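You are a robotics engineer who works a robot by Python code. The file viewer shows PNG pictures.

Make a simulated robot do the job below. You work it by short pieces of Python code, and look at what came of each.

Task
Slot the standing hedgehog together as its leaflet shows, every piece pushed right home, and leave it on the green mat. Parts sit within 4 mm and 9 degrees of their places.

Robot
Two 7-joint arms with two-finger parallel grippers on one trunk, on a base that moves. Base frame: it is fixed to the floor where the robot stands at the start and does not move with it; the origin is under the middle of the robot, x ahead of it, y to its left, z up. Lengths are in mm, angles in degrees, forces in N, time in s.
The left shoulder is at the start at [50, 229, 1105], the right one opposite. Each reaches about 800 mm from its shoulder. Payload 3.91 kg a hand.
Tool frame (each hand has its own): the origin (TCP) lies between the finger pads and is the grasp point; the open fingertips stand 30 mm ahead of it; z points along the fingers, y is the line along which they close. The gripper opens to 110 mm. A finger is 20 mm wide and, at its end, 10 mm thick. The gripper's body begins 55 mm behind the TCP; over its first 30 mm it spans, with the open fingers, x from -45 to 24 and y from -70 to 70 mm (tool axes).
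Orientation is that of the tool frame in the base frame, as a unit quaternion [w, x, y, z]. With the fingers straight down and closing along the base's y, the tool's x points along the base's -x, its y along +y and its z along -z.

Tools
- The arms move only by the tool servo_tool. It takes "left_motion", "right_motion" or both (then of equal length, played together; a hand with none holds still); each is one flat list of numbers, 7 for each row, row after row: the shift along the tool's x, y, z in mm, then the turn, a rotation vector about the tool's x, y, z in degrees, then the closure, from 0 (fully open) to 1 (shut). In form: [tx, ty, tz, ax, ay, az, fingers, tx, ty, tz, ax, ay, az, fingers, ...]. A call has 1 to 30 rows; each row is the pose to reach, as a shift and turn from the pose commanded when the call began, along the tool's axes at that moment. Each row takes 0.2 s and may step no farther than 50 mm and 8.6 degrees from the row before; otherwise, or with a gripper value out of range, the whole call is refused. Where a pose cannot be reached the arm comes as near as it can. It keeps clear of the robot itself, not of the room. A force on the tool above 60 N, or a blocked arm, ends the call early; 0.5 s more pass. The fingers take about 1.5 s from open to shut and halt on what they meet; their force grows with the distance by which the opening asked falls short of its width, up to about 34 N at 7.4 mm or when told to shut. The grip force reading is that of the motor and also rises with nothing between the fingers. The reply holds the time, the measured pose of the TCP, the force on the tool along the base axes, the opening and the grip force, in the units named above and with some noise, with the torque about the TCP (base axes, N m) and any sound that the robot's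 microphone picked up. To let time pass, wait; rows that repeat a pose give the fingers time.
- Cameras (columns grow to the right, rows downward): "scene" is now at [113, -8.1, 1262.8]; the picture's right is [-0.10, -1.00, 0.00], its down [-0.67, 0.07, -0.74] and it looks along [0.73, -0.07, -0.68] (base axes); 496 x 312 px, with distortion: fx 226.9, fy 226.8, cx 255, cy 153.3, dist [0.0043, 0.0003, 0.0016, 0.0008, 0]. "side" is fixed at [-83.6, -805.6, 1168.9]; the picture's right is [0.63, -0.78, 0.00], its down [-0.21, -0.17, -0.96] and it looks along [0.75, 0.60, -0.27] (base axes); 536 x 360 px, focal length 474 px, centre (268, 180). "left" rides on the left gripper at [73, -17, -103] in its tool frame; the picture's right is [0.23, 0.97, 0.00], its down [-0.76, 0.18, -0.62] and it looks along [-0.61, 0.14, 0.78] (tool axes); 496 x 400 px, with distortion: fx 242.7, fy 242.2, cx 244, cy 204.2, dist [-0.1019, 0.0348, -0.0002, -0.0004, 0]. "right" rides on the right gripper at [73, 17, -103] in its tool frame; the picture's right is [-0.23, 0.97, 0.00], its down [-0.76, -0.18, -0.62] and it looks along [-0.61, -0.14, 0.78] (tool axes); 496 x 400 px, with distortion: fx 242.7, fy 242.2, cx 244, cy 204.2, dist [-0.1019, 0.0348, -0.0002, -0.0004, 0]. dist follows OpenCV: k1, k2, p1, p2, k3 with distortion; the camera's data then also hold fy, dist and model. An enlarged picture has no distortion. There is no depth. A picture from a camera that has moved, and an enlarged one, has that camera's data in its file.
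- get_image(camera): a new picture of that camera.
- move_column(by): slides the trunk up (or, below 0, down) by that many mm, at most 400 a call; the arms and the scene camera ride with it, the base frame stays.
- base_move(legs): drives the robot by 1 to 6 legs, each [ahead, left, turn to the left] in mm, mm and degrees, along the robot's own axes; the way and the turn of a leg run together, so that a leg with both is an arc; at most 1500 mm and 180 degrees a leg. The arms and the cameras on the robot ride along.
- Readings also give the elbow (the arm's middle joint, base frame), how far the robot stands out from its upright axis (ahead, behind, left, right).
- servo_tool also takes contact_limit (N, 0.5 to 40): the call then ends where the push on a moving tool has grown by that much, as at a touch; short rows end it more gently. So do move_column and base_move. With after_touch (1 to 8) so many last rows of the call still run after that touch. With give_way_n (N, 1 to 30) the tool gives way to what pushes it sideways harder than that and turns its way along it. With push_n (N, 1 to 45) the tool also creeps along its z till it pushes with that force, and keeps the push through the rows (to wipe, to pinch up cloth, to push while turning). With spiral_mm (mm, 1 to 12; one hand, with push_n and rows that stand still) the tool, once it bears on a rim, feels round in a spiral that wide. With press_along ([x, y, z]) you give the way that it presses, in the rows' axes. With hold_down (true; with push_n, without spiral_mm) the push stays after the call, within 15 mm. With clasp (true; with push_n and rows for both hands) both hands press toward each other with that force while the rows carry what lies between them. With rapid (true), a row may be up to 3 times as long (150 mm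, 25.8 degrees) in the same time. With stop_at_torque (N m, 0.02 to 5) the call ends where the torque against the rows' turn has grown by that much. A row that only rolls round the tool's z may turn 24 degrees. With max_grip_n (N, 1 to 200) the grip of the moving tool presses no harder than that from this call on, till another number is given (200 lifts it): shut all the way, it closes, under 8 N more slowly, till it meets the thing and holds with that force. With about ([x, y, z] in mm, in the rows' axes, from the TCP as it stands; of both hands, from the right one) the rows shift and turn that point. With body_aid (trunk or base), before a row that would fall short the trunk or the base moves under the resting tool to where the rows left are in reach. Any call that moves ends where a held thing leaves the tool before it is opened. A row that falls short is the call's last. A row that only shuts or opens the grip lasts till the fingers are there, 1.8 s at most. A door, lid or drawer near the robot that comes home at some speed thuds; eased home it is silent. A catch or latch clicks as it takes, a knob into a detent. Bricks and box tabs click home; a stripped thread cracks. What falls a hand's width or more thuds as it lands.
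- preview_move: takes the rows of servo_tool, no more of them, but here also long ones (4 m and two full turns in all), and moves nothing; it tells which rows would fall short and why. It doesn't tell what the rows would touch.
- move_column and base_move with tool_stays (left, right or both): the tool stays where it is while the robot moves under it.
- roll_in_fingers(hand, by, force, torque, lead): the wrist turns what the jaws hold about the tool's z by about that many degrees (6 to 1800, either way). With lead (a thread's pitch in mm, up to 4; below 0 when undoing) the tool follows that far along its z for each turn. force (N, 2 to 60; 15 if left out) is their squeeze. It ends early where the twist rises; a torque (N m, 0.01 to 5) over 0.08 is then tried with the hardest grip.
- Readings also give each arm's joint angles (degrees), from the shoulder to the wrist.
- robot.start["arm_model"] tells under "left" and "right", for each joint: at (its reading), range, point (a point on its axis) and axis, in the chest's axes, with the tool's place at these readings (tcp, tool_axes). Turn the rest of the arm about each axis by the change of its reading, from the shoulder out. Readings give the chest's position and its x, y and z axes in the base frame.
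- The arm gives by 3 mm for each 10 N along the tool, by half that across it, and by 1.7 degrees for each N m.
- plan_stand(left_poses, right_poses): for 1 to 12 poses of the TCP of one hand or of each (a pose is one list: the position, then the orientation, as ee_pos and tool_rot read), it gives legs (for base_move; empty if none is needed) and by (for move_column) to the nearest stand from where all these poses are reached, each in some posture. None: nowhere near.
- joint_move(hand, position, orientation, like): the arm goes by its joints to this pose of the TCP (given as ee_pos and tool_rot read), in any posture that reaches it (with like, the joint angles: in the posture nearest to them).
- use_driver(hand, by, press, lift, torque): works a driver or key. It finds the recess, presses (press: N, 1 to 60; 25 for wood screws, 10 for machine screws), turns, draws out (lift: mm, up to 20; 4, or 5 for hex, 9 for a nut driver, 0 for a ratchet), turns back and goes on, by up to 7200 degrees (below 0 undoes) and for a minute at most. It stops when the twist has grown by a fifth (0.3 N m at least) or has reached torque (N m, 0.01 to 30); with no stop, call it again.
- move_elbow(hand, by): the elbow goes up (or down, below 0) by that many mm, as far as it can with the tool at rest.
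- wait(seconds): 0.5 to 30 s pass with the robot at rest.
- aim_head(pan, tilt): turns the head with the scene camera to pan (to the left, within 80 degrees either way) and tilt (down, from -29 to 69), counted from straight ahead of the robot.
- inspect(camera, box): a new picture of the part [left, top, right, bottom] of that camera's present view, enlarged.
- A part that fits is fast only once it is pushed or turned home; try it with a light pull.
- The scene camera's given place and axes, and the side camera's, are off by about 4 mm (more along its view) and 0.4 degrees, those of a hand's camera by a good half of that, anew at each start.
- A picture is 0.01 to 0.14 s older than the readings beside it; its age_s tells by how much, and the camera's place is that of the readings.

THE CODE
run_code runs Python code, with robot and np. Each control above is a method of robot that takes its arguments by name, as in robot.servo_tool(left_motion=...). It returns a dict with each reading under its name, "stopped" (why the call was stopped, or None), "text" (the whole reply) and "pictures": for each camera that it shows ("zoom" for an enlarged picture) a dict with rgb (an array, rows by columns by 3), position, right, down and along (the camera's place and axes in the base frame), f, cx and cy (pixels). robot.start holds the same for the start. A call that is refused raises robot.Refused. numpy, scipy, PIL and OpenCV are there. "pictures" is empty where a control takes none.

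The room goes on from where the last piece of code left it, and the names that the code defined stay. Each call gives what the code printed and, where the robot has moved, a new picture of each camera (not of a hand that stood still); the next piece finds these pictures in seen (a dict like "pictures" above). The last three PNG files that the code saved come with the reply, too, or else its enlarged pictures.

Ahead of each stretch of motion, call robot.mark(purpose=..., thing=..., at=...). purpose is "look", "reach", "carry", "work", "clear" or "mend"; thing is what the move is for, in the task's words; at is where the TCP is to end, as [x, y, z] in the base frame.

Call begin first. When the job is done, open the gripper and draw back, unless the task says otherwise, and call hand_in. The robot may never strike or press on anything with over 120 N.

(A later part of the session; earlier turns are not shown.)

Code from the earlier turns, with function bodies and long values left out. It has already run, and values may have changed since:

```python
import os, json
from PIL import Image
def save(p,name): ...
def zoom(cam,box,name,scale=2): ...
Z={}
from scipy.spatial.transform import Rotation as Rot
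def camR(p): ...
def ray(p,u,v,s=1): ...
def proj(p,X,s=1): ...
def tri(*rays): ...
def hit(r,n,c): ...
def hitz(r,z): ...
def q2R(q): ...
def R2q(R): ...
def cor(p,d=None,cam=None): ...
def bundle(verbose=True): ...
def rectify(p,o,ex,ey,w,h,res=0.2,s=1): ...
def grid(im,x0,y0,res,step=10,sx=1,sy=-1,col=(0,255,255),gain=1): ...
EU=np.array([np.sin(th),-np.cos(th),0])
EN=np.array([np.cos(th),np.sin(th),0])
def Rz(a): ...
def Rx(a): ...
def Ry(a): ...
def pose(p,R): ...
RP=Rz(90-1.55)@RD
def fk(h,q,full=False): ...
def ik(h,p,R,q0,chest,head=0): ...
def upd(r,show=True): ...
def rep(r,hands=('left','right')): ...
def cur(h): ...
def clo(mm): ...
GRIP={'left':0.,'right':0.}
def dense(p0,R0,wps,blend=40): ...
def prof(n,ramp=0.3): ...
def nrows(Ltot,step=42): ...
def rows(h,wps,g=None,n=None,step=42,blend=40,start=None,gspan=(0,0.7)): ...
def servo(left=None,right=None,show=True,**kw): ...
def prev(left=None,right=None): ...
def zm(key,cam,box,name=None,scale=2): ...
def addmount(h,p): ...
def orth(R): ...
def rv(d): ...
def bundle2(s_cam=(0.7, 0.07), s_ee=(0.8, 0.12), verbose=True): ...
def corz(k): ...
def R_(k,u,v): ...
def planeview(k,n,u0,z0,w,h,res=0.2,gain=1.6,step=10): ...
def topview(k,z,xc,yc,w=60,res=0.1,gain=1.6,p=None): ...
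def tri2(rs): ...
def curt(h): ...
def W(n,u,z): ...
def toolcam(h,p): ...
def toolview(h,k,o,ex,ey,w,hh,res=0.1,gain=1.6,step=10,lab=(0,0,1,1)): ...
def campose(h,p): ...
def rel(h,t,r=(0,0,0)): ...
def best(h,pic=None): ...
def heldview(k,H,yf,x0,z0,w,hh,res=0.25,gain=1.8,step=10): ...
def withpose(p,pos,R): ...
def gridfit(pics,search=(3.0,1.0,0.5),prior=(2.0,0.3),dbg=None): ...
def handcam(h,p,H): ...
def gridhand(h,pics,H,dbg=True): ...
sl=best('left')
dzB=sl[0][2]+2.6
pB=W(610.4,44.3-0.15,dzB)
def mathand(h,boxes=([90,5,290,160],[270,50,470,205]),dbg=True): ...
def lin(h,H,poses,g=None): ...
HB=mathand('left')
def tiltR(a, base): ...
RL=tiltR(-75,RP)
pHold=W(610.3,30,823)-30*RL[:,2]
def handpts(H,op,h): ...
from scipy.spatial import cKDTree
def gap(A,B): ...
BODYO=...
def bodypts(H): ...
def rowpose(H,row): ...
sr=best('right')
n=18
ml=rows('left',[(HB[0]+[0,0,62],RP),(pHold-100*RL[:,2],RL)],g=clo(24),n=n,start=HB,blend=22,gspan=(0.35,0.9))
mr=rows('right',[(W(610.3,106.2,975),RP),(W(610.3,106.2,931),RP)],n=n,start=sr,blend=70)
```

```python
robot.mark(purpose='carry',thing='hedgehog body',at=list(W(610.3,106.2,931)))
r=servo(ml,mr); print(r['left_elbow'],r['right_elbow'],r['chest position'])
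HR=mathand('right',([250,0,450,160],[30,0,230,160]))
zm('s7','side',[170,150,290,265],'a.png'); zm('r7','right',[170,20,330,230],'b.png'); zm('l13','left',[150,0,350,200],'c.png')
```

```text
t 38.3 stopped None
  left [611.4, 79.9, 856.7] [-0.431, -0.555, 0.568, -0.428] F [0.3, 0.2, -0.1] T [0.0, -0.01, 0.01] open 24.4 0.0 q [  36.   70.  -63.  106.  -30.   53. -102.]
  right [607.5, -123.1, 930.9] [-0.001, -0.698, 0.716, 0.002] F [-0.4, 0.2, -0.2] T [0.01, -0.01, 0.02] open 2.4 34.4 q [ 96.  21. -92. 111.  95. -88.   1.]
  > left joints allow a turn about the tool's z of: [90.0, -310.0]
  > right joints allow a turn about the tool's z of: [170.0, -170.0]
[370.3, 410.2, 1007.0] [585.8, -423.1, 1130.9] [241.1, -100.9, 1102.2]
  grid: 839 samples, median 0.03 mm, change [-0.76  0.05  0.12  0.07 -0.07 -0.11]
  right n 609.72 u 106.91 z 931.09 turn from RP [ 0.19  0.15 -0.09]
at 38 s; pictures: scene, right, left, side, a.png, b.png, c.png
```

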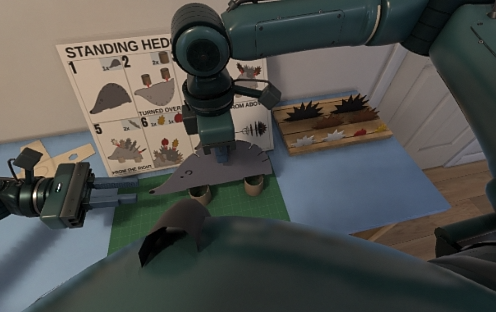

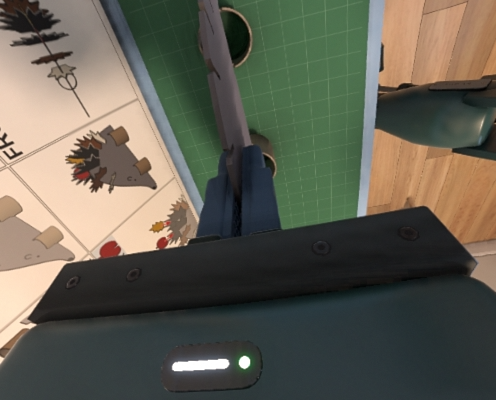

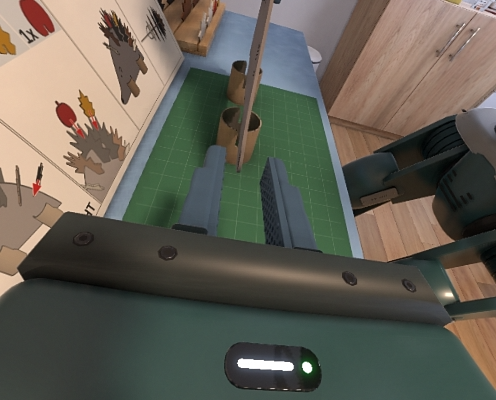

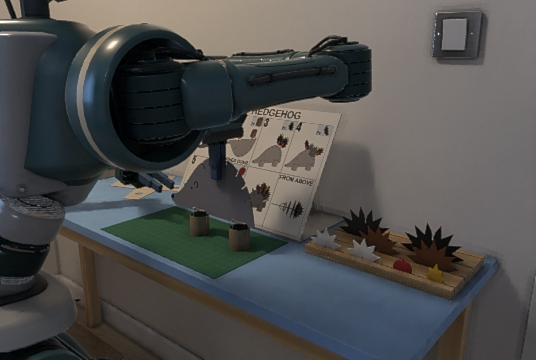

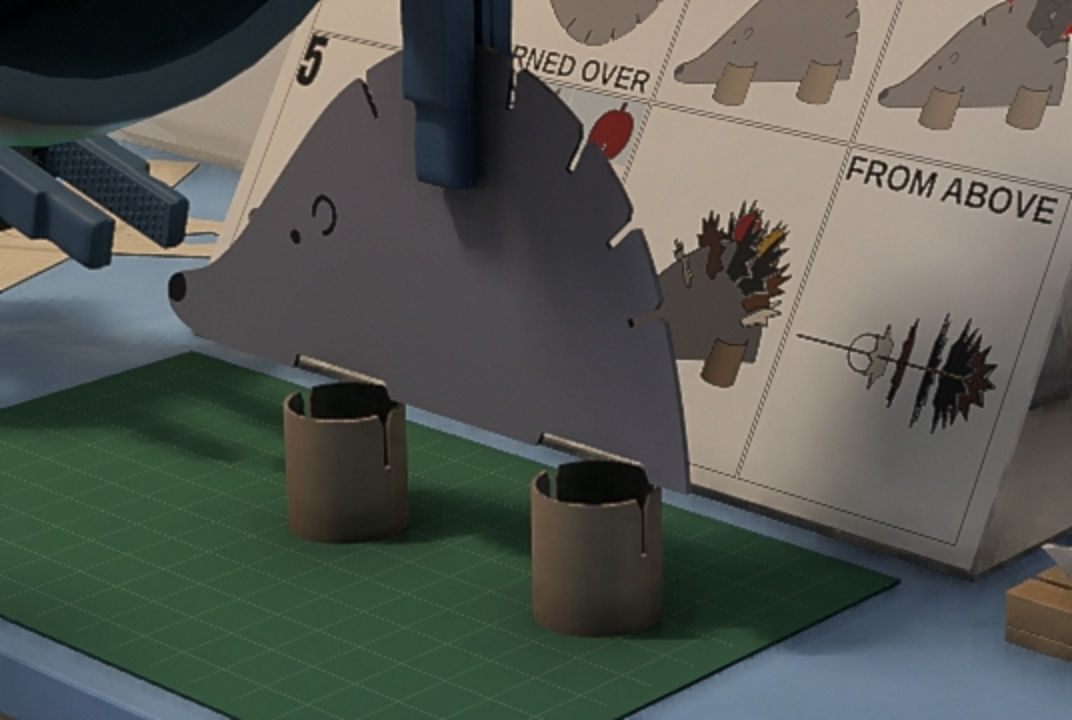

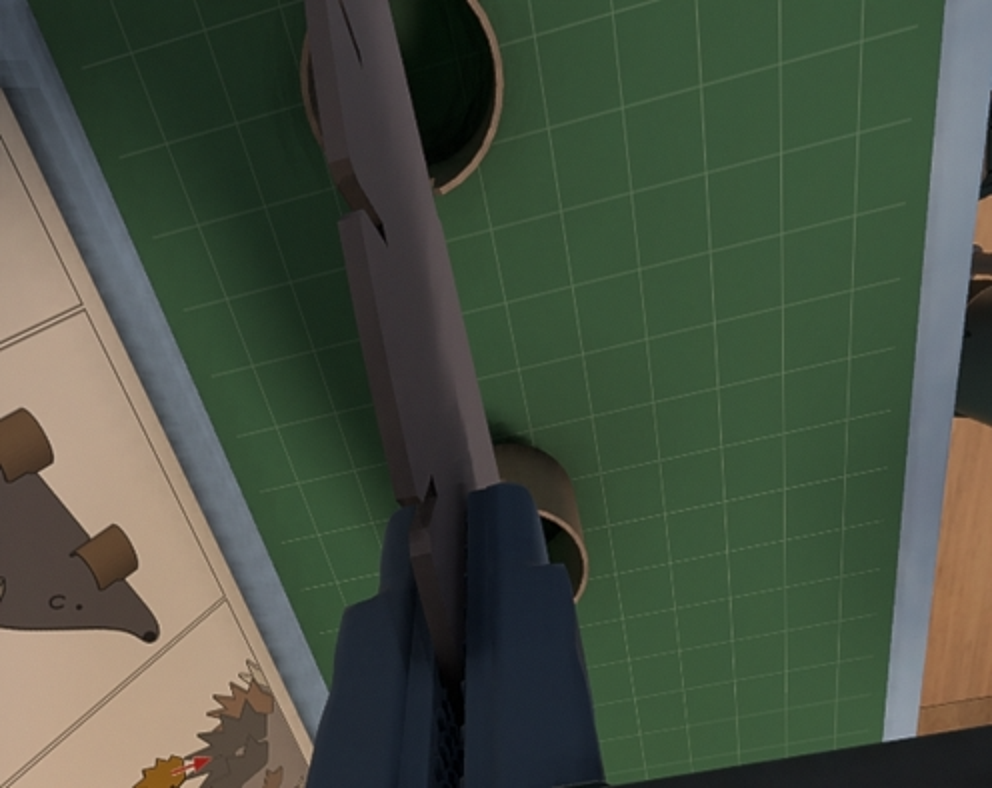

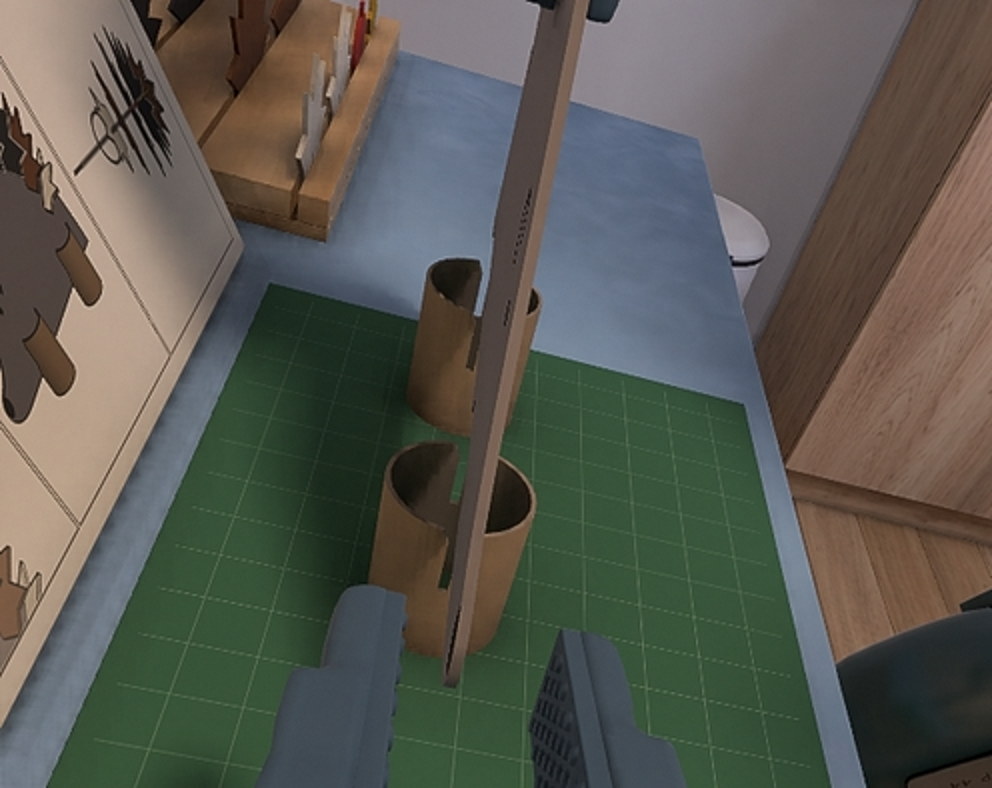

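```python
def fixgrid(cam,box,pic=None):
    """correction of a fixed camera from the mat's grid"""
    p=robot.inspect(camera=cam,box=box)['pictures']['zoom']; p['cam']=cam; q=cor(p); d=gridfit([q],dbg=True); return d
def applyd(p,d,cam):
    q=cor(p,cam=cam); return withpose(q,q['position']+d[:3],rv(d[3:])@camR(q))
ps=[robot.inspect(camera='side',box=b)['pictures']['zoom'] for b in ([100,205,190,265],[160,225,250,285],[205,215,295,275])]
DSIDE=gridfit([cor(p,cam='side') for p in ps],dbg=True,prior=(1.0,0.1))
def matview(q,n,u0,z0,w,h,res=0.2,gain=1.8,step=10):
    return grid(rectify(q,W(n,u0,z0),EU,[0,0,-1],w,h,res),u0,z0,res,step,gain=gain)
zm('s8','side',[180,190,270,256],'t.png'); os.remove('t.png')
Image.fromarray(matview(applyd(Z['s8'],DSIDE,'side'),608.4,0,840,220,90,0.16)).save('a.png')
HL=mathand('left',([110,70,330,220],[230,80,360,250]))
q=handcam('left',Z['l13'],HL)
for uv,z in [((452,684),931-102),((487,533),807)]:
    X=hitz(ray(q,*uv,2),z); print(X@EN,X@EU)
```

```text
grid: 2693 samples, median 0.05 mm, change [-0.83  0.93 -0.82  0.07 -0.01 -0.1 ]
  grid: 2202 samples, median 0.06 mm, change [ 0.64 -0.63  0.14  0.01 -0.05 -0.26]
  left n 609.31 u -95.56 z 856.31 turn from RP [-74.76   1.53  -0.06]
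609.901577200108 -53.194689180953105
601.9454402605919 26.776187646810996
at 38 s; pictures: a.png
```

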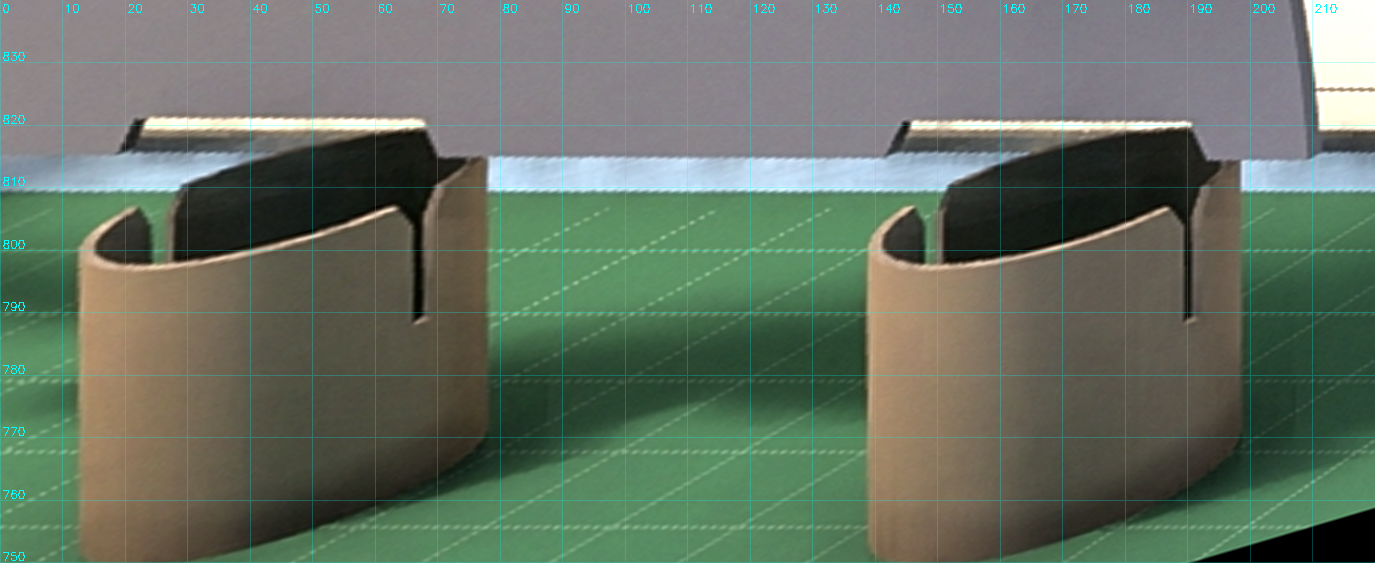

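```python
robot.mark(purpose='work',thing='hedgehog body into the leg tubes',at=list(W(610.3,106.2,899)))
RB_=tiltR(0.1,RP)
r=servo(right=lin('right',HR,[(W(610.3,106.0,z),RB_) for z in (927,922,917,913,909,906,903,900,897)]),contact_limit=5)
HR=mathand('right',([250,0,450,160],[30,0,230,160]))
zm('s8','side',[180,190,270,256],'t.png'); os.remove('t.png')
Image.fromarray(matview(applyd(Z['s8'],DSIDE,'side'),609,0,840,220,90,0.16)).save('a.png')
```

```text
t 40.3 stopped None
  left [611.3, 79.9, 857.0] [-0.431, -0.555, 0.569, -0.427] F [-0.2, -1.1, -0.3] T [0.01, 0.02, -0.05] open 24.4 0.1 q [  36.   70.  -63.  106.  -30.   53. -102.]
  right [608.0, -121.8, 897.8] [0.002, -0.697, 0.717, -0.002] F [-0.4, -0.8, 4.2] T [0.18, 0.03, -0.02] open 2.4 34.1 q [ 92.  20. -95. 111.  90. -85.   2.]
  > right joints allow a turn about the tool's z of: [170.0, -170.0]
  grid: 755 samples, median 0.03 mm, change [-0.64  0.28 -0.45  0.16  0.09 -0.09]
  right n 610.87 u 105.56 z 897.89 turn from RP [ 0.06 -0.38 -0.11]
at 40 s; pictures: scene, right, side, a.png
```

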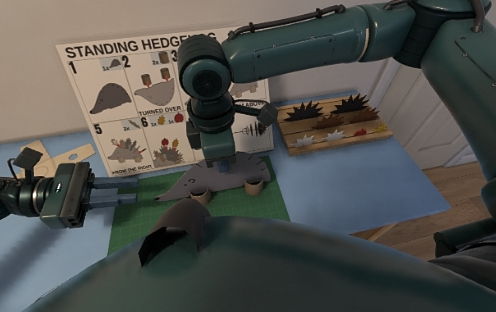

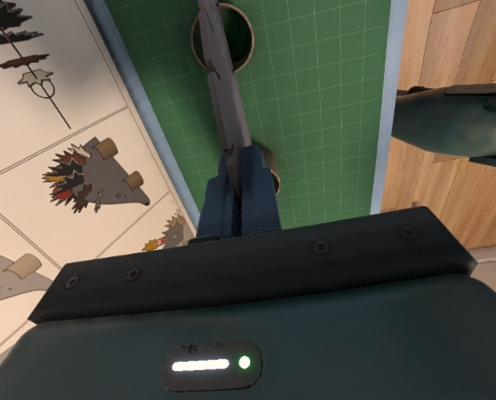

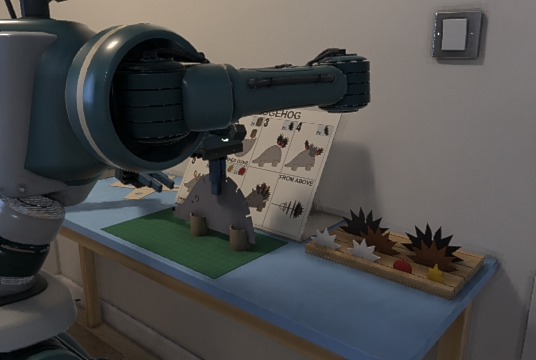

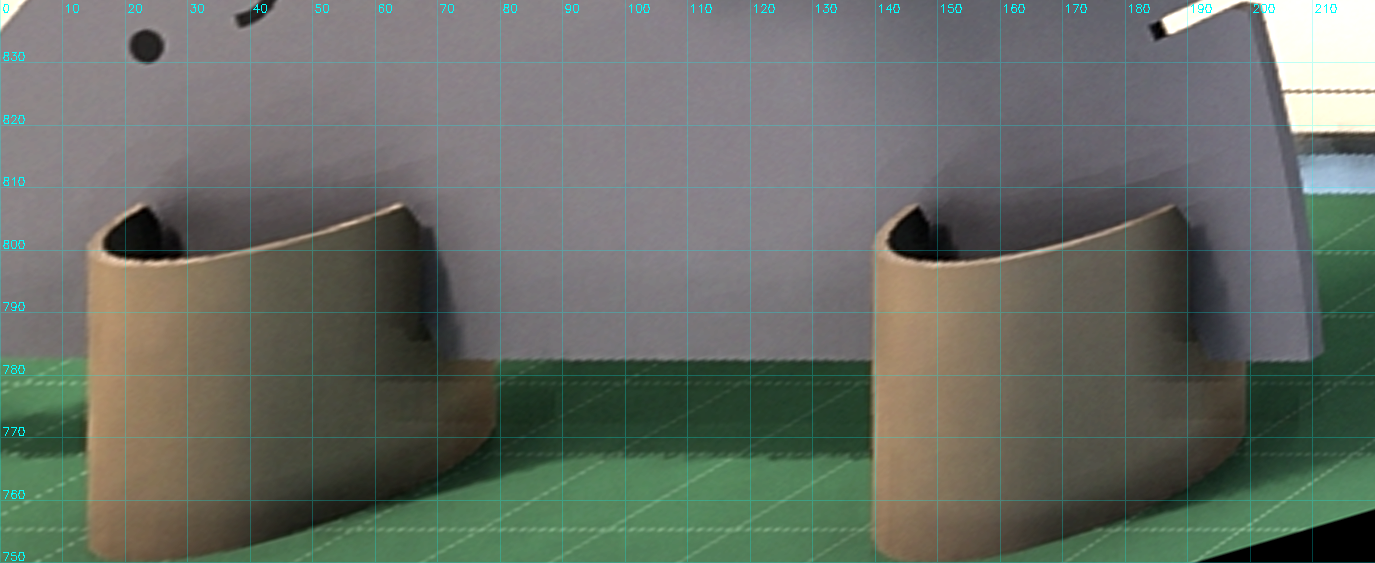

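```python
r=servo(right=[[0,0,z,0,0,0,1] for z in (1.5,3.2,4.8,4.8)])
HR=mathand('right',([250,0,450,160],[30,0,230,160]))
zm('s8','side',[180,190,270,256],'t.png'); os.remove('t.png')
Image.fromarray(matview(applyd(Z['s8'],DSIDE,'side'),609,0,840,220,90,0.16)).save('a.png')
```

```text
t 41.2 stopped None
  left [610.0, 79.9, 856.7] [-0.431, -0.554, 0.569, -0.427] F [-0.8, 0.0, 0.2] T [0.02, 0.01, -0.02] open 24.4 0.0 q [  36.   70.  -63.  106.  -30.   53. -102.]
  right [607.9, -121.9, 897.8] [0.002, -0.698, 0.716, -0.002] F [-0.4, 0.9, 14.5] T [-0.12, 0.11, -0.02] open 2.4 34.1 q [ 92.  21. -95. 111.  90. -85.   2.]
  > right joints allow a turn about the tool's z of: [170.0, -170.0]
  grid: 755 samples, median 0.03 mm, change [-0.81  0.56 -0.44  0.11  0.05 -0.13]
  right n 610.75 u 105.47 z 897.82 turn from RP [ 0.03 -0.49 -0.09]
at 41 s; pictures: scene, side, a.png
```

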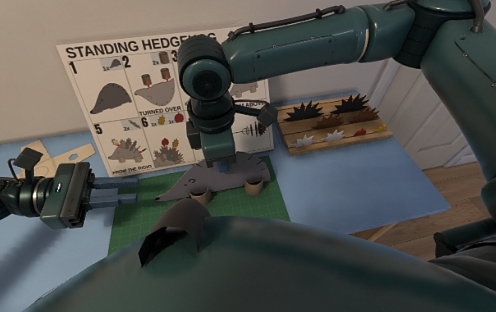

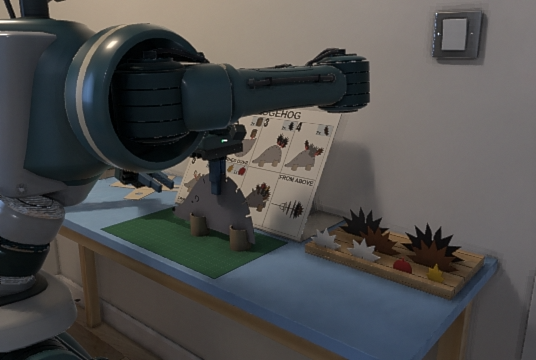

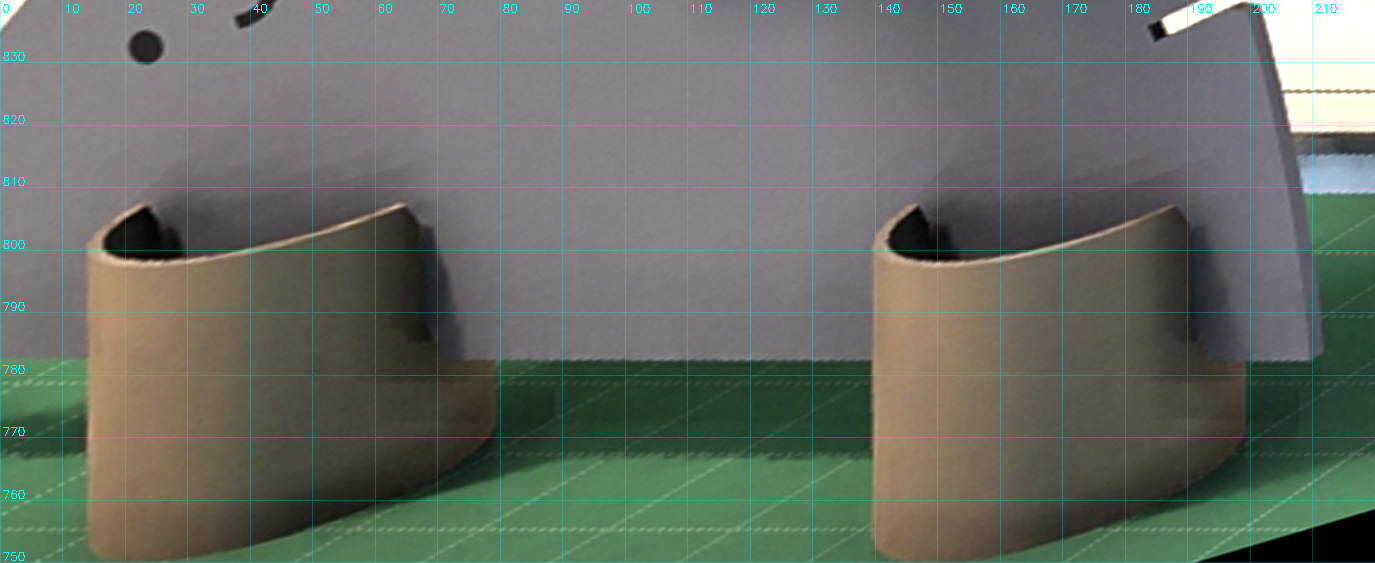

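```python
r=servo(right=[[0,0,z,0,0,0,1] for z in (-4,-8,-11)])
HR=mathand('right',([250,0,450,160],[30,0,230,160]))
zm('s8','side',[180,190,270,256],'t.png'); os.remove('t.png')
Image.fromarray(matview(applyd(Z['s8'],DSIDE,'side'),609,0,840,220,90,0.16)).save('a.png')
```

```text
t 42.1 stopped None
  left [610.5, 79.8, 856.8] [-0.431, -0.555, 0.569, -0.427] F [-0.2, 0.0, 0.6] T [-0.01, -0.02, -0.04] open 24.4 0.0 q [  36.   70.  -63.  106.  -30.   53. -102.]
  right [608.2, -122.0, 901.3] [0.001, -0.697, 0.717, -0.002] F [-0.4, 0.0, 0.0] T [-0.04, -0.01, -0.02] open 2.4 34.3 q [ 93.  21. -94. 111.  91. -86.   2.]
  > right joints allow a turn about the tool's z of: [170.0, -170.0]
  grid: 770 samples, median 0.03 mm, change [-1.53 -0.17  1.12  0.13 -0.13 -0.04]
  right n 610.72 u 106.04 z 902.57 turn from RP [ 0.1  -0.33 -0.09]
at 42 s; pictures: scene, right, side, a.png
```

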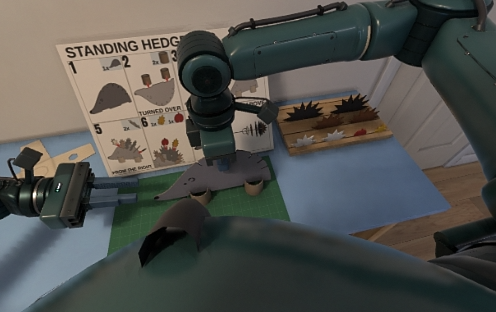

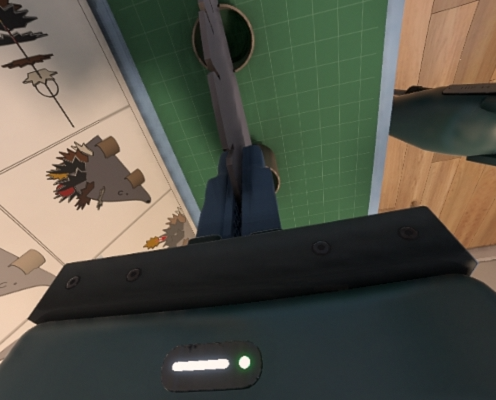

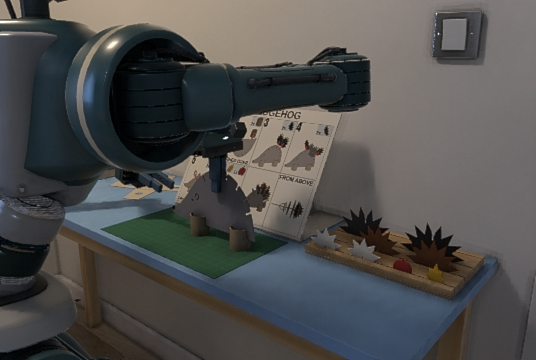

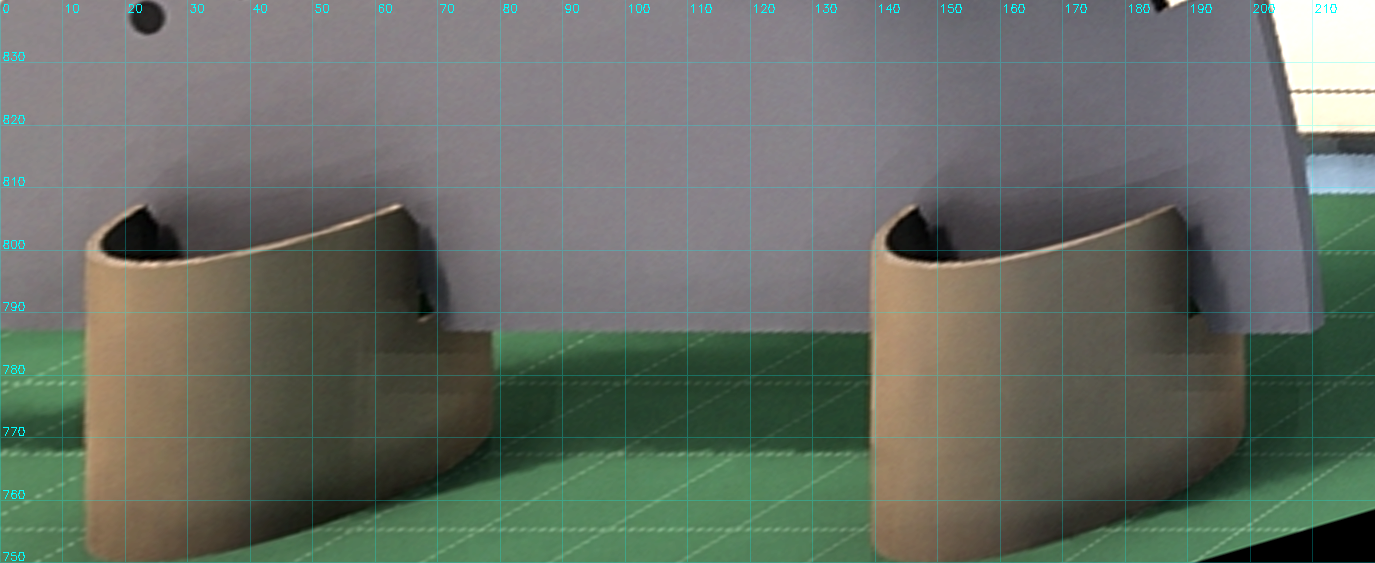

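```python
robot.mark(purpose='work',thing='hedgehog body into the leg tubes',at=list(W(610.6,106.0,897.8)))
r=servo(right=[[0,0,z,0,0,0,1] for z in (2,4,4.8,4.8,4.8,4.8,4.8)],push_n=35)
HR=mathand('right',([250,0,450,160],[30,0,230,160]))
zm('s8','side',[180,190,270,256],'t.png'); os.remove('t.png')
Image.fromarray(matview(applyd(Z['s8'],DSIDE,'side'),609,0,840,220,90,0.16)).save('a.png')
```

```text
t 43.7 stopped None
  left [609.4, 79.3, 857.9] [-0.431, -0.554, 0.57, -0.427] F [0.0, 0.8, -0.1] T [-0.05, -0.02, 0.02] open 24.4 0.0 q [  36.   69.  -63.  106.  -30.   53. -102.]
  right [607.0, -122.1, 898.0] [0.004, -0.698, 0.716, -0.003] F [-1.4, -6.4, 34.1] T [-0.14, 0.26, 0.0] open 2.4 33.7 q [ 92.  21. -95. 111.  90. -85.   2.]
  > left_mean force: [0.05, -0.03, -0.28]
  > right_mean force: [-2.24, -5.26, 34.84]
  > right joints allow a turn about the tool's z of: [170.0, -170.0]
  grid: 754 samples, median 0.03 mm, change [-1.35  0.56 -0.81  0.02 -0.05 -0.12]
  right n 610.74 u 105.90 z 897.55 turn from RP [ 0.18 -0.56 -0.08]
at 44 s; pictures: scene, right, side, a.png
```

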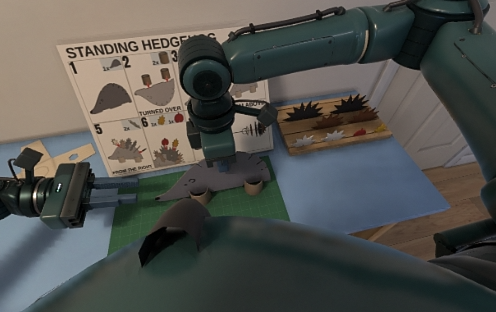

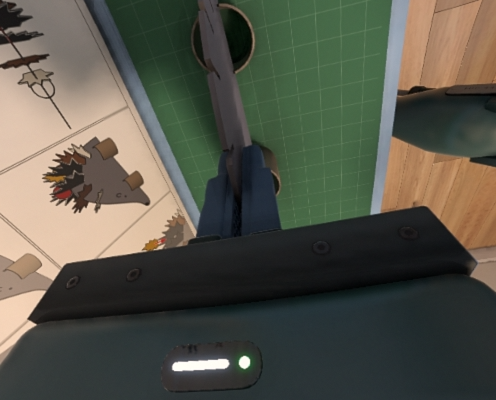

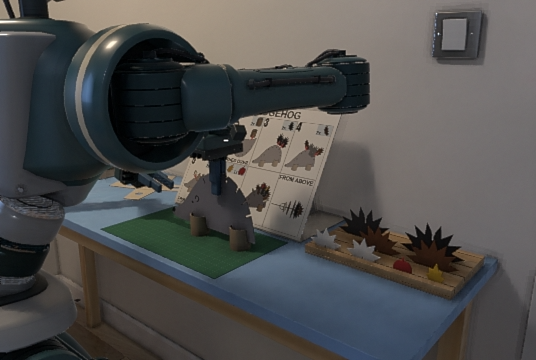

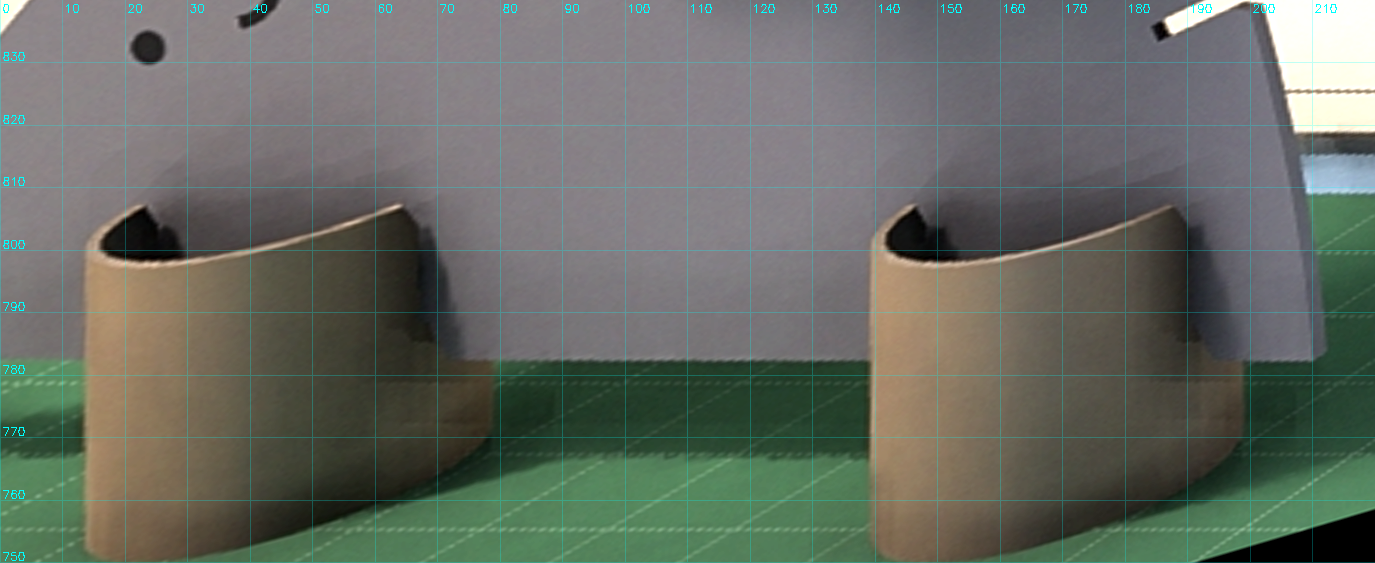

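```python
r=servo(right=[[0,0,z,0,0,0,1] for z in (-7,-14,-18,-20)])
HR=mathand('right',([250,0,450,160],[30,0,230,160]))
zm('s8','side',[180,190,270,256],'t.png'); os.remove('t.png')
Image.fromarray(matview(applyd(Z['s8'],DSIDE,'side'),609,0,840,220,90,0.16)).save('a.png')
```

```text
t 44.8 stopped None
  left [612.1, 80.2, 858.3] [-0.431, -0.555, 0.57, -0.426] F [0.3, 0.2, 0.0] T [0.0, 0.02, 0.0] open 24.4 0.0 q [  36.   70.  -63.  106.  -30.   53. -101.]
  right [607.2, -122.0, 901.2] [0.002, -0.698, 0.716, -0.003] F [0.3, -0.2, -0.5] T [0.02, -0.02, 0.0] open 2.4 33.1 q [ 92.  21. -94. 111.  90. -86.   2.]
  > right joints allow a turn about the tool's z of: [170.0, -170.0]
  grid: 768 samples, median 0.03 mm, change [ 0.01 -0.24  0.73  0.09 -0.05 -0.17]
  right n 611.10 u 105.77 z 902.55 turn from RP [ 0.08 -0.34 -0.07]
at 45 s; pictures: scene, right, side, a.png
```

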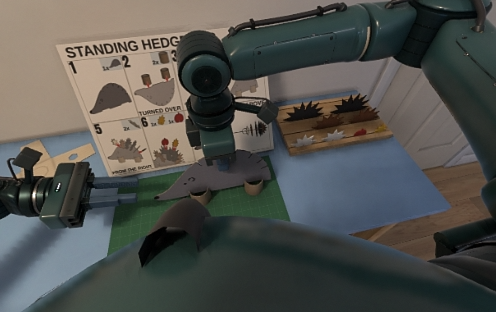

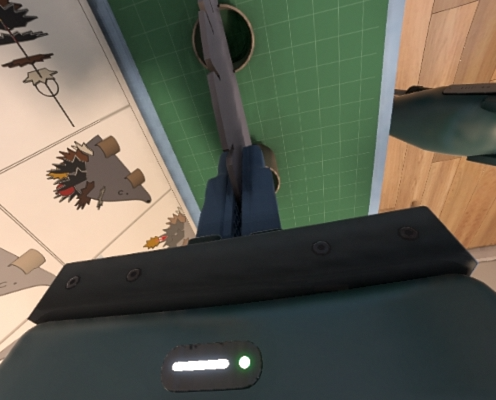

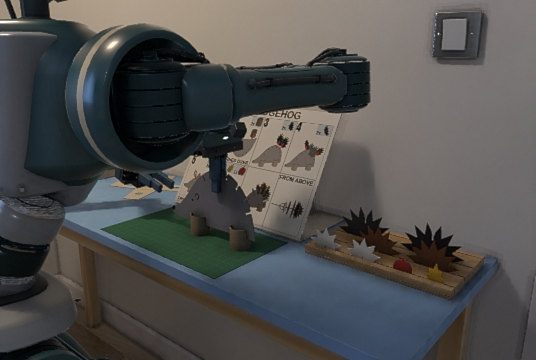

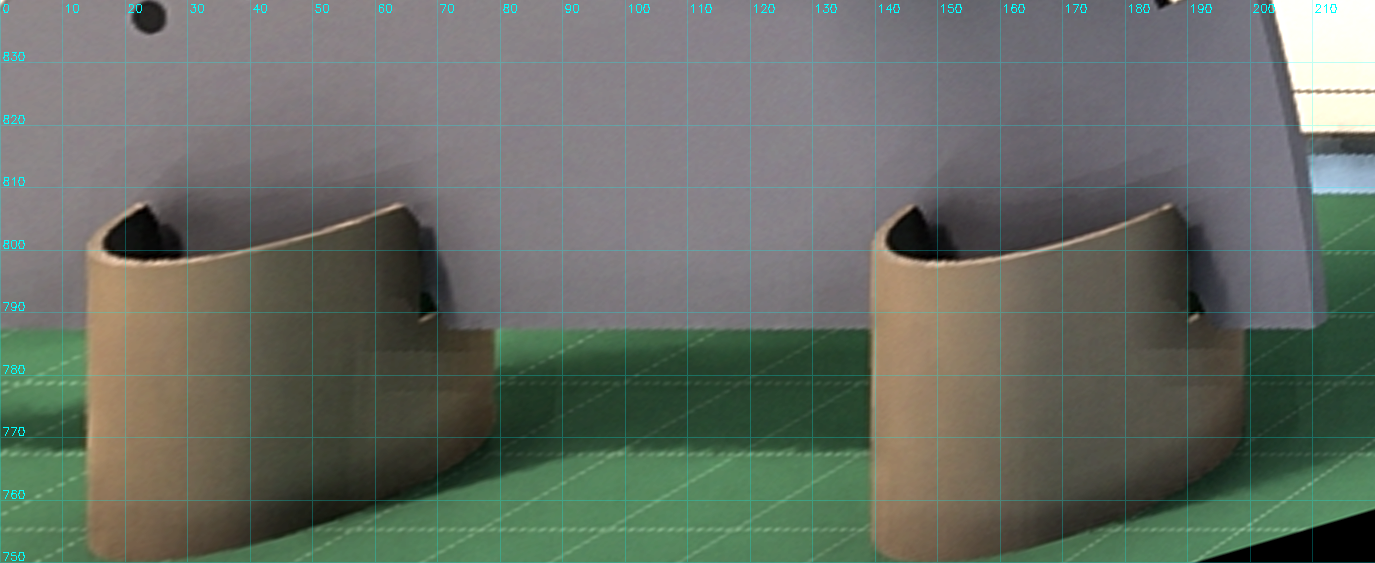

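```python
robot.mark(purpose='mend',thing='hedgehog body into the leg tubes',at=list(W(611.1,105.8,936)))
r=servo(right=lin('right',HR,[(HR[0]+[0,0,5],HR[1]),(HR[0]+[0,0,16],HR[1]),(HR[0]+[0,0,28],RP),(HR[0]+[0,0,34],RP)]))
HR=mathand('right',([250,0,450,160],[30,0,230,160]))
HL=mathand('left',([110,70,330,220],[230,80,360,250]))
zm('l14','left',[200,45,290,175],'b.png'); zm('r8','right',[175,0,295,90],'t.png');zm('c10','scene',[180,160,275,215],'t.png'); os.remove('t.png')
def mattop(q,z,n0,u0,w,h,res=0.1,gain=1.8,step=5):
    return grid(rectify(q,W(n0,u0,z),EU,-EN,w,h,res),u0,n0,res,step,gain=gain)
Image.fromarray(np.hstack([mattop(handcam('left',Z['l14'],HL),807.3,640,15,60,60),mattop(handcam('right',Z['r8'],HR),807.3,640,138,60,60)])).save('a.png')
zm('s8','side',[180,190,270,256],'c.png')
```

```text
t 45.9 stopped None
  left [611.9, 80.1, 857.9] [-0.432, -0.555, 0.569, -0.426] F [0.2, -0.1, -0.4] T [-0.03, 0.0, -0.01] open 24.4 0.1 q [  36.   70.  -63.  106.  -30.   53. -102.]
  right [608.2, -120.6, 935.7] [-0.003, -0.698, 0.716, -0.001] F [0.4, -0.5, -0.2] T [0.03, 0.0, 0.0] open 2.4 33.9 q [ 95.  21. -91. 110.  95. -90.   1.]
  > right joints allow a turn about the tool's z of: [170.0, -170.0]
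  grid: 852 samples, median 0.03 mm, change [-0.48  0.11 -0.22  0.02 -0.04 -0.13]
  right n 611.43 u 105.87 z 936.29 turn from RP [-0.29  0.21 -0.08]
  grid: 2230 samples, median 0.06 mm, change [ 0.25 -0.65 -0.17 -0.1  -0.08 -0.2 ]
  left n 609.22 u -95.58 z 856.74 turn from RP [-74.73   1.54  -0.06]
at 46 s; pictures: scene, right, side, b.png, a.png, c.png
```

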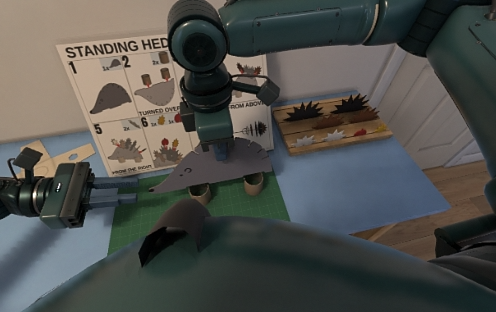

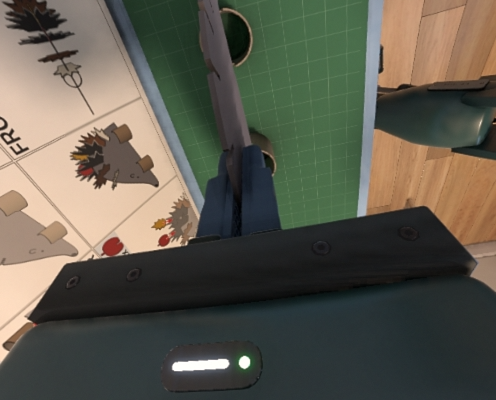

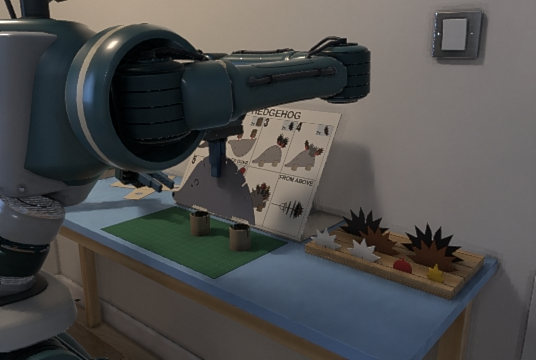

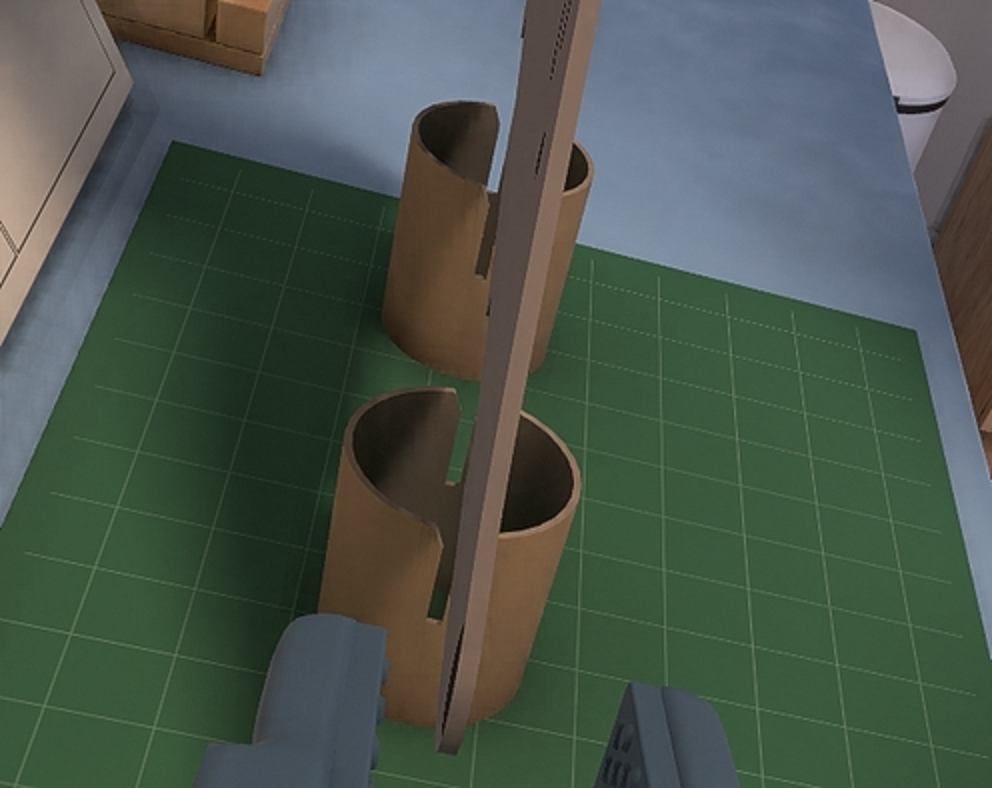

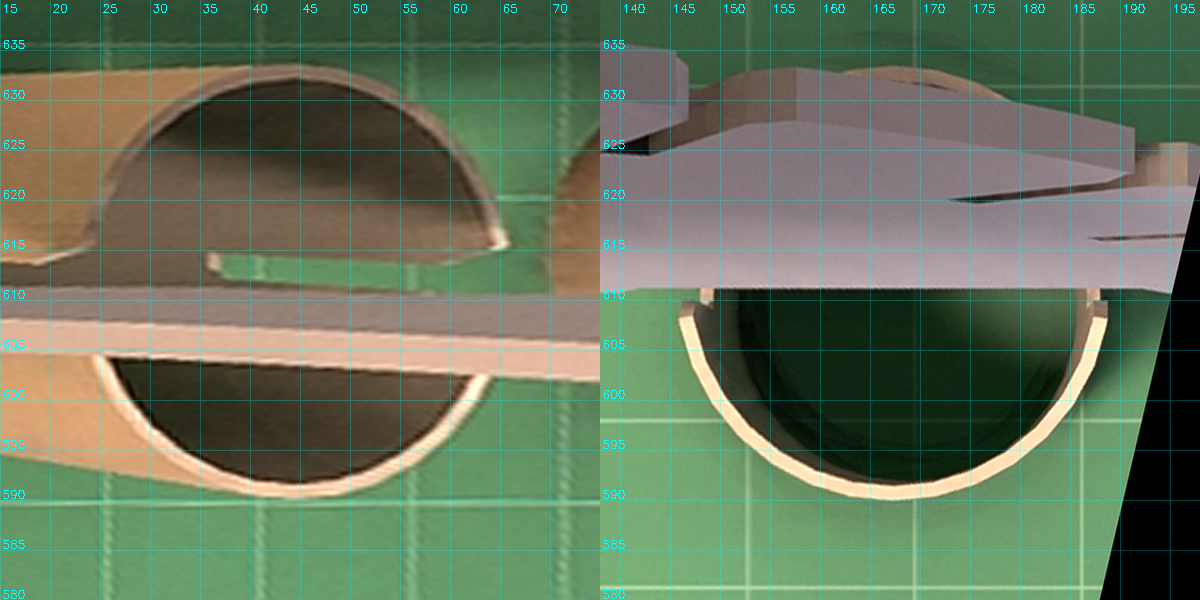

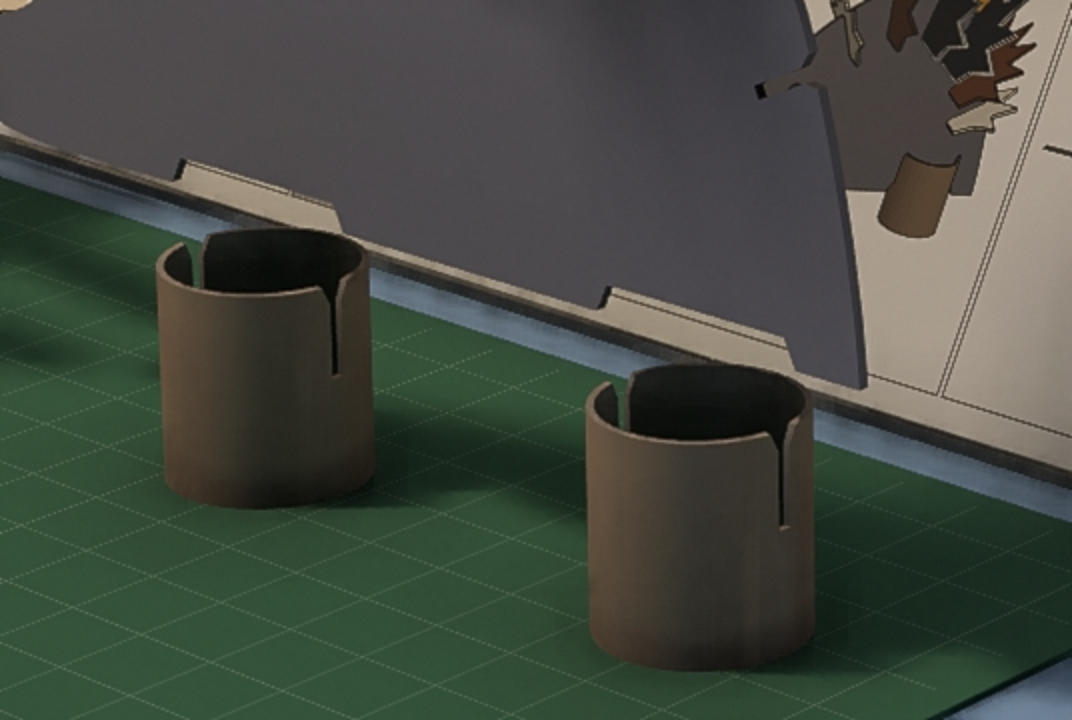

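```python
robot.mark(purpose='work',thing='hedgehog body into the leg tubes',at=list(W(611.7,106.1,897.8)))
Rc=rv([0.05,-0.05,0.05])@HR[1]
r=servo(right=lin('right',HR,[(W(611.5,106.2,z),Rc) for z in (931,926,921,916,911,907,903,900,898,896.5)]),contact_limit=3)
HR=mathand('right',([250,0,450,160],[30,0,230,160]))
zm('s8','side',[180,190,270,256],'t.png'); os.remove('t.png')
Image.fromarray(matview(applyd(Z['s8'],DSIDE,'side'),610.4,0,840,220,90,0.16)).save('a.png')
zm('l15','left',[215,95,275,175],'b.png'); zm('r9','right',[185,0,275,80],'c.png')
```

```text
t 48.8 stopped stopped in row 10 (right hand): the force on the tool changed by as much as was asked; the commanded pose now lies on the row's line, as far along as the tool got
  left [611.0, 78.6, 857.3] [-0.431, -0.555, 0.569, -0.427] F [0.5, 0.1, 0.3] T [0.01, -0.01, 0.01] open 24.4 0.2 q [  36.   70.  -63.  106.  -30.   53. -102.]
  right [607.7, -122.1, 898.6] [-0.002, -0.697, 0.717, 0.001] F [0.2, -0.1, -1.3] T [0.01, -0.02, 0.03] open 2.4 33.9 q [ 91.  21. -94. 111.  90. -86.   2.]
  > right joints allow a turn about the tool's z of: [170.0, -170.0]
  > stopped in row 10 (right hand): the force on the tool changed by as much as was asked; the commanded pose now lies on the row's line, as far along as the tool got
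  grid: 762 samples, median 0.03 mm, change [-0.2   0.5  -0.52  0.04 -0.09 -0.06]
  right n 610.71 u 105.82 z 897.89 turn from RP [ 0.01  0.14 -0.06]
at 49 s; pictures: scene, right, side, a.png, b.png, c.png
```

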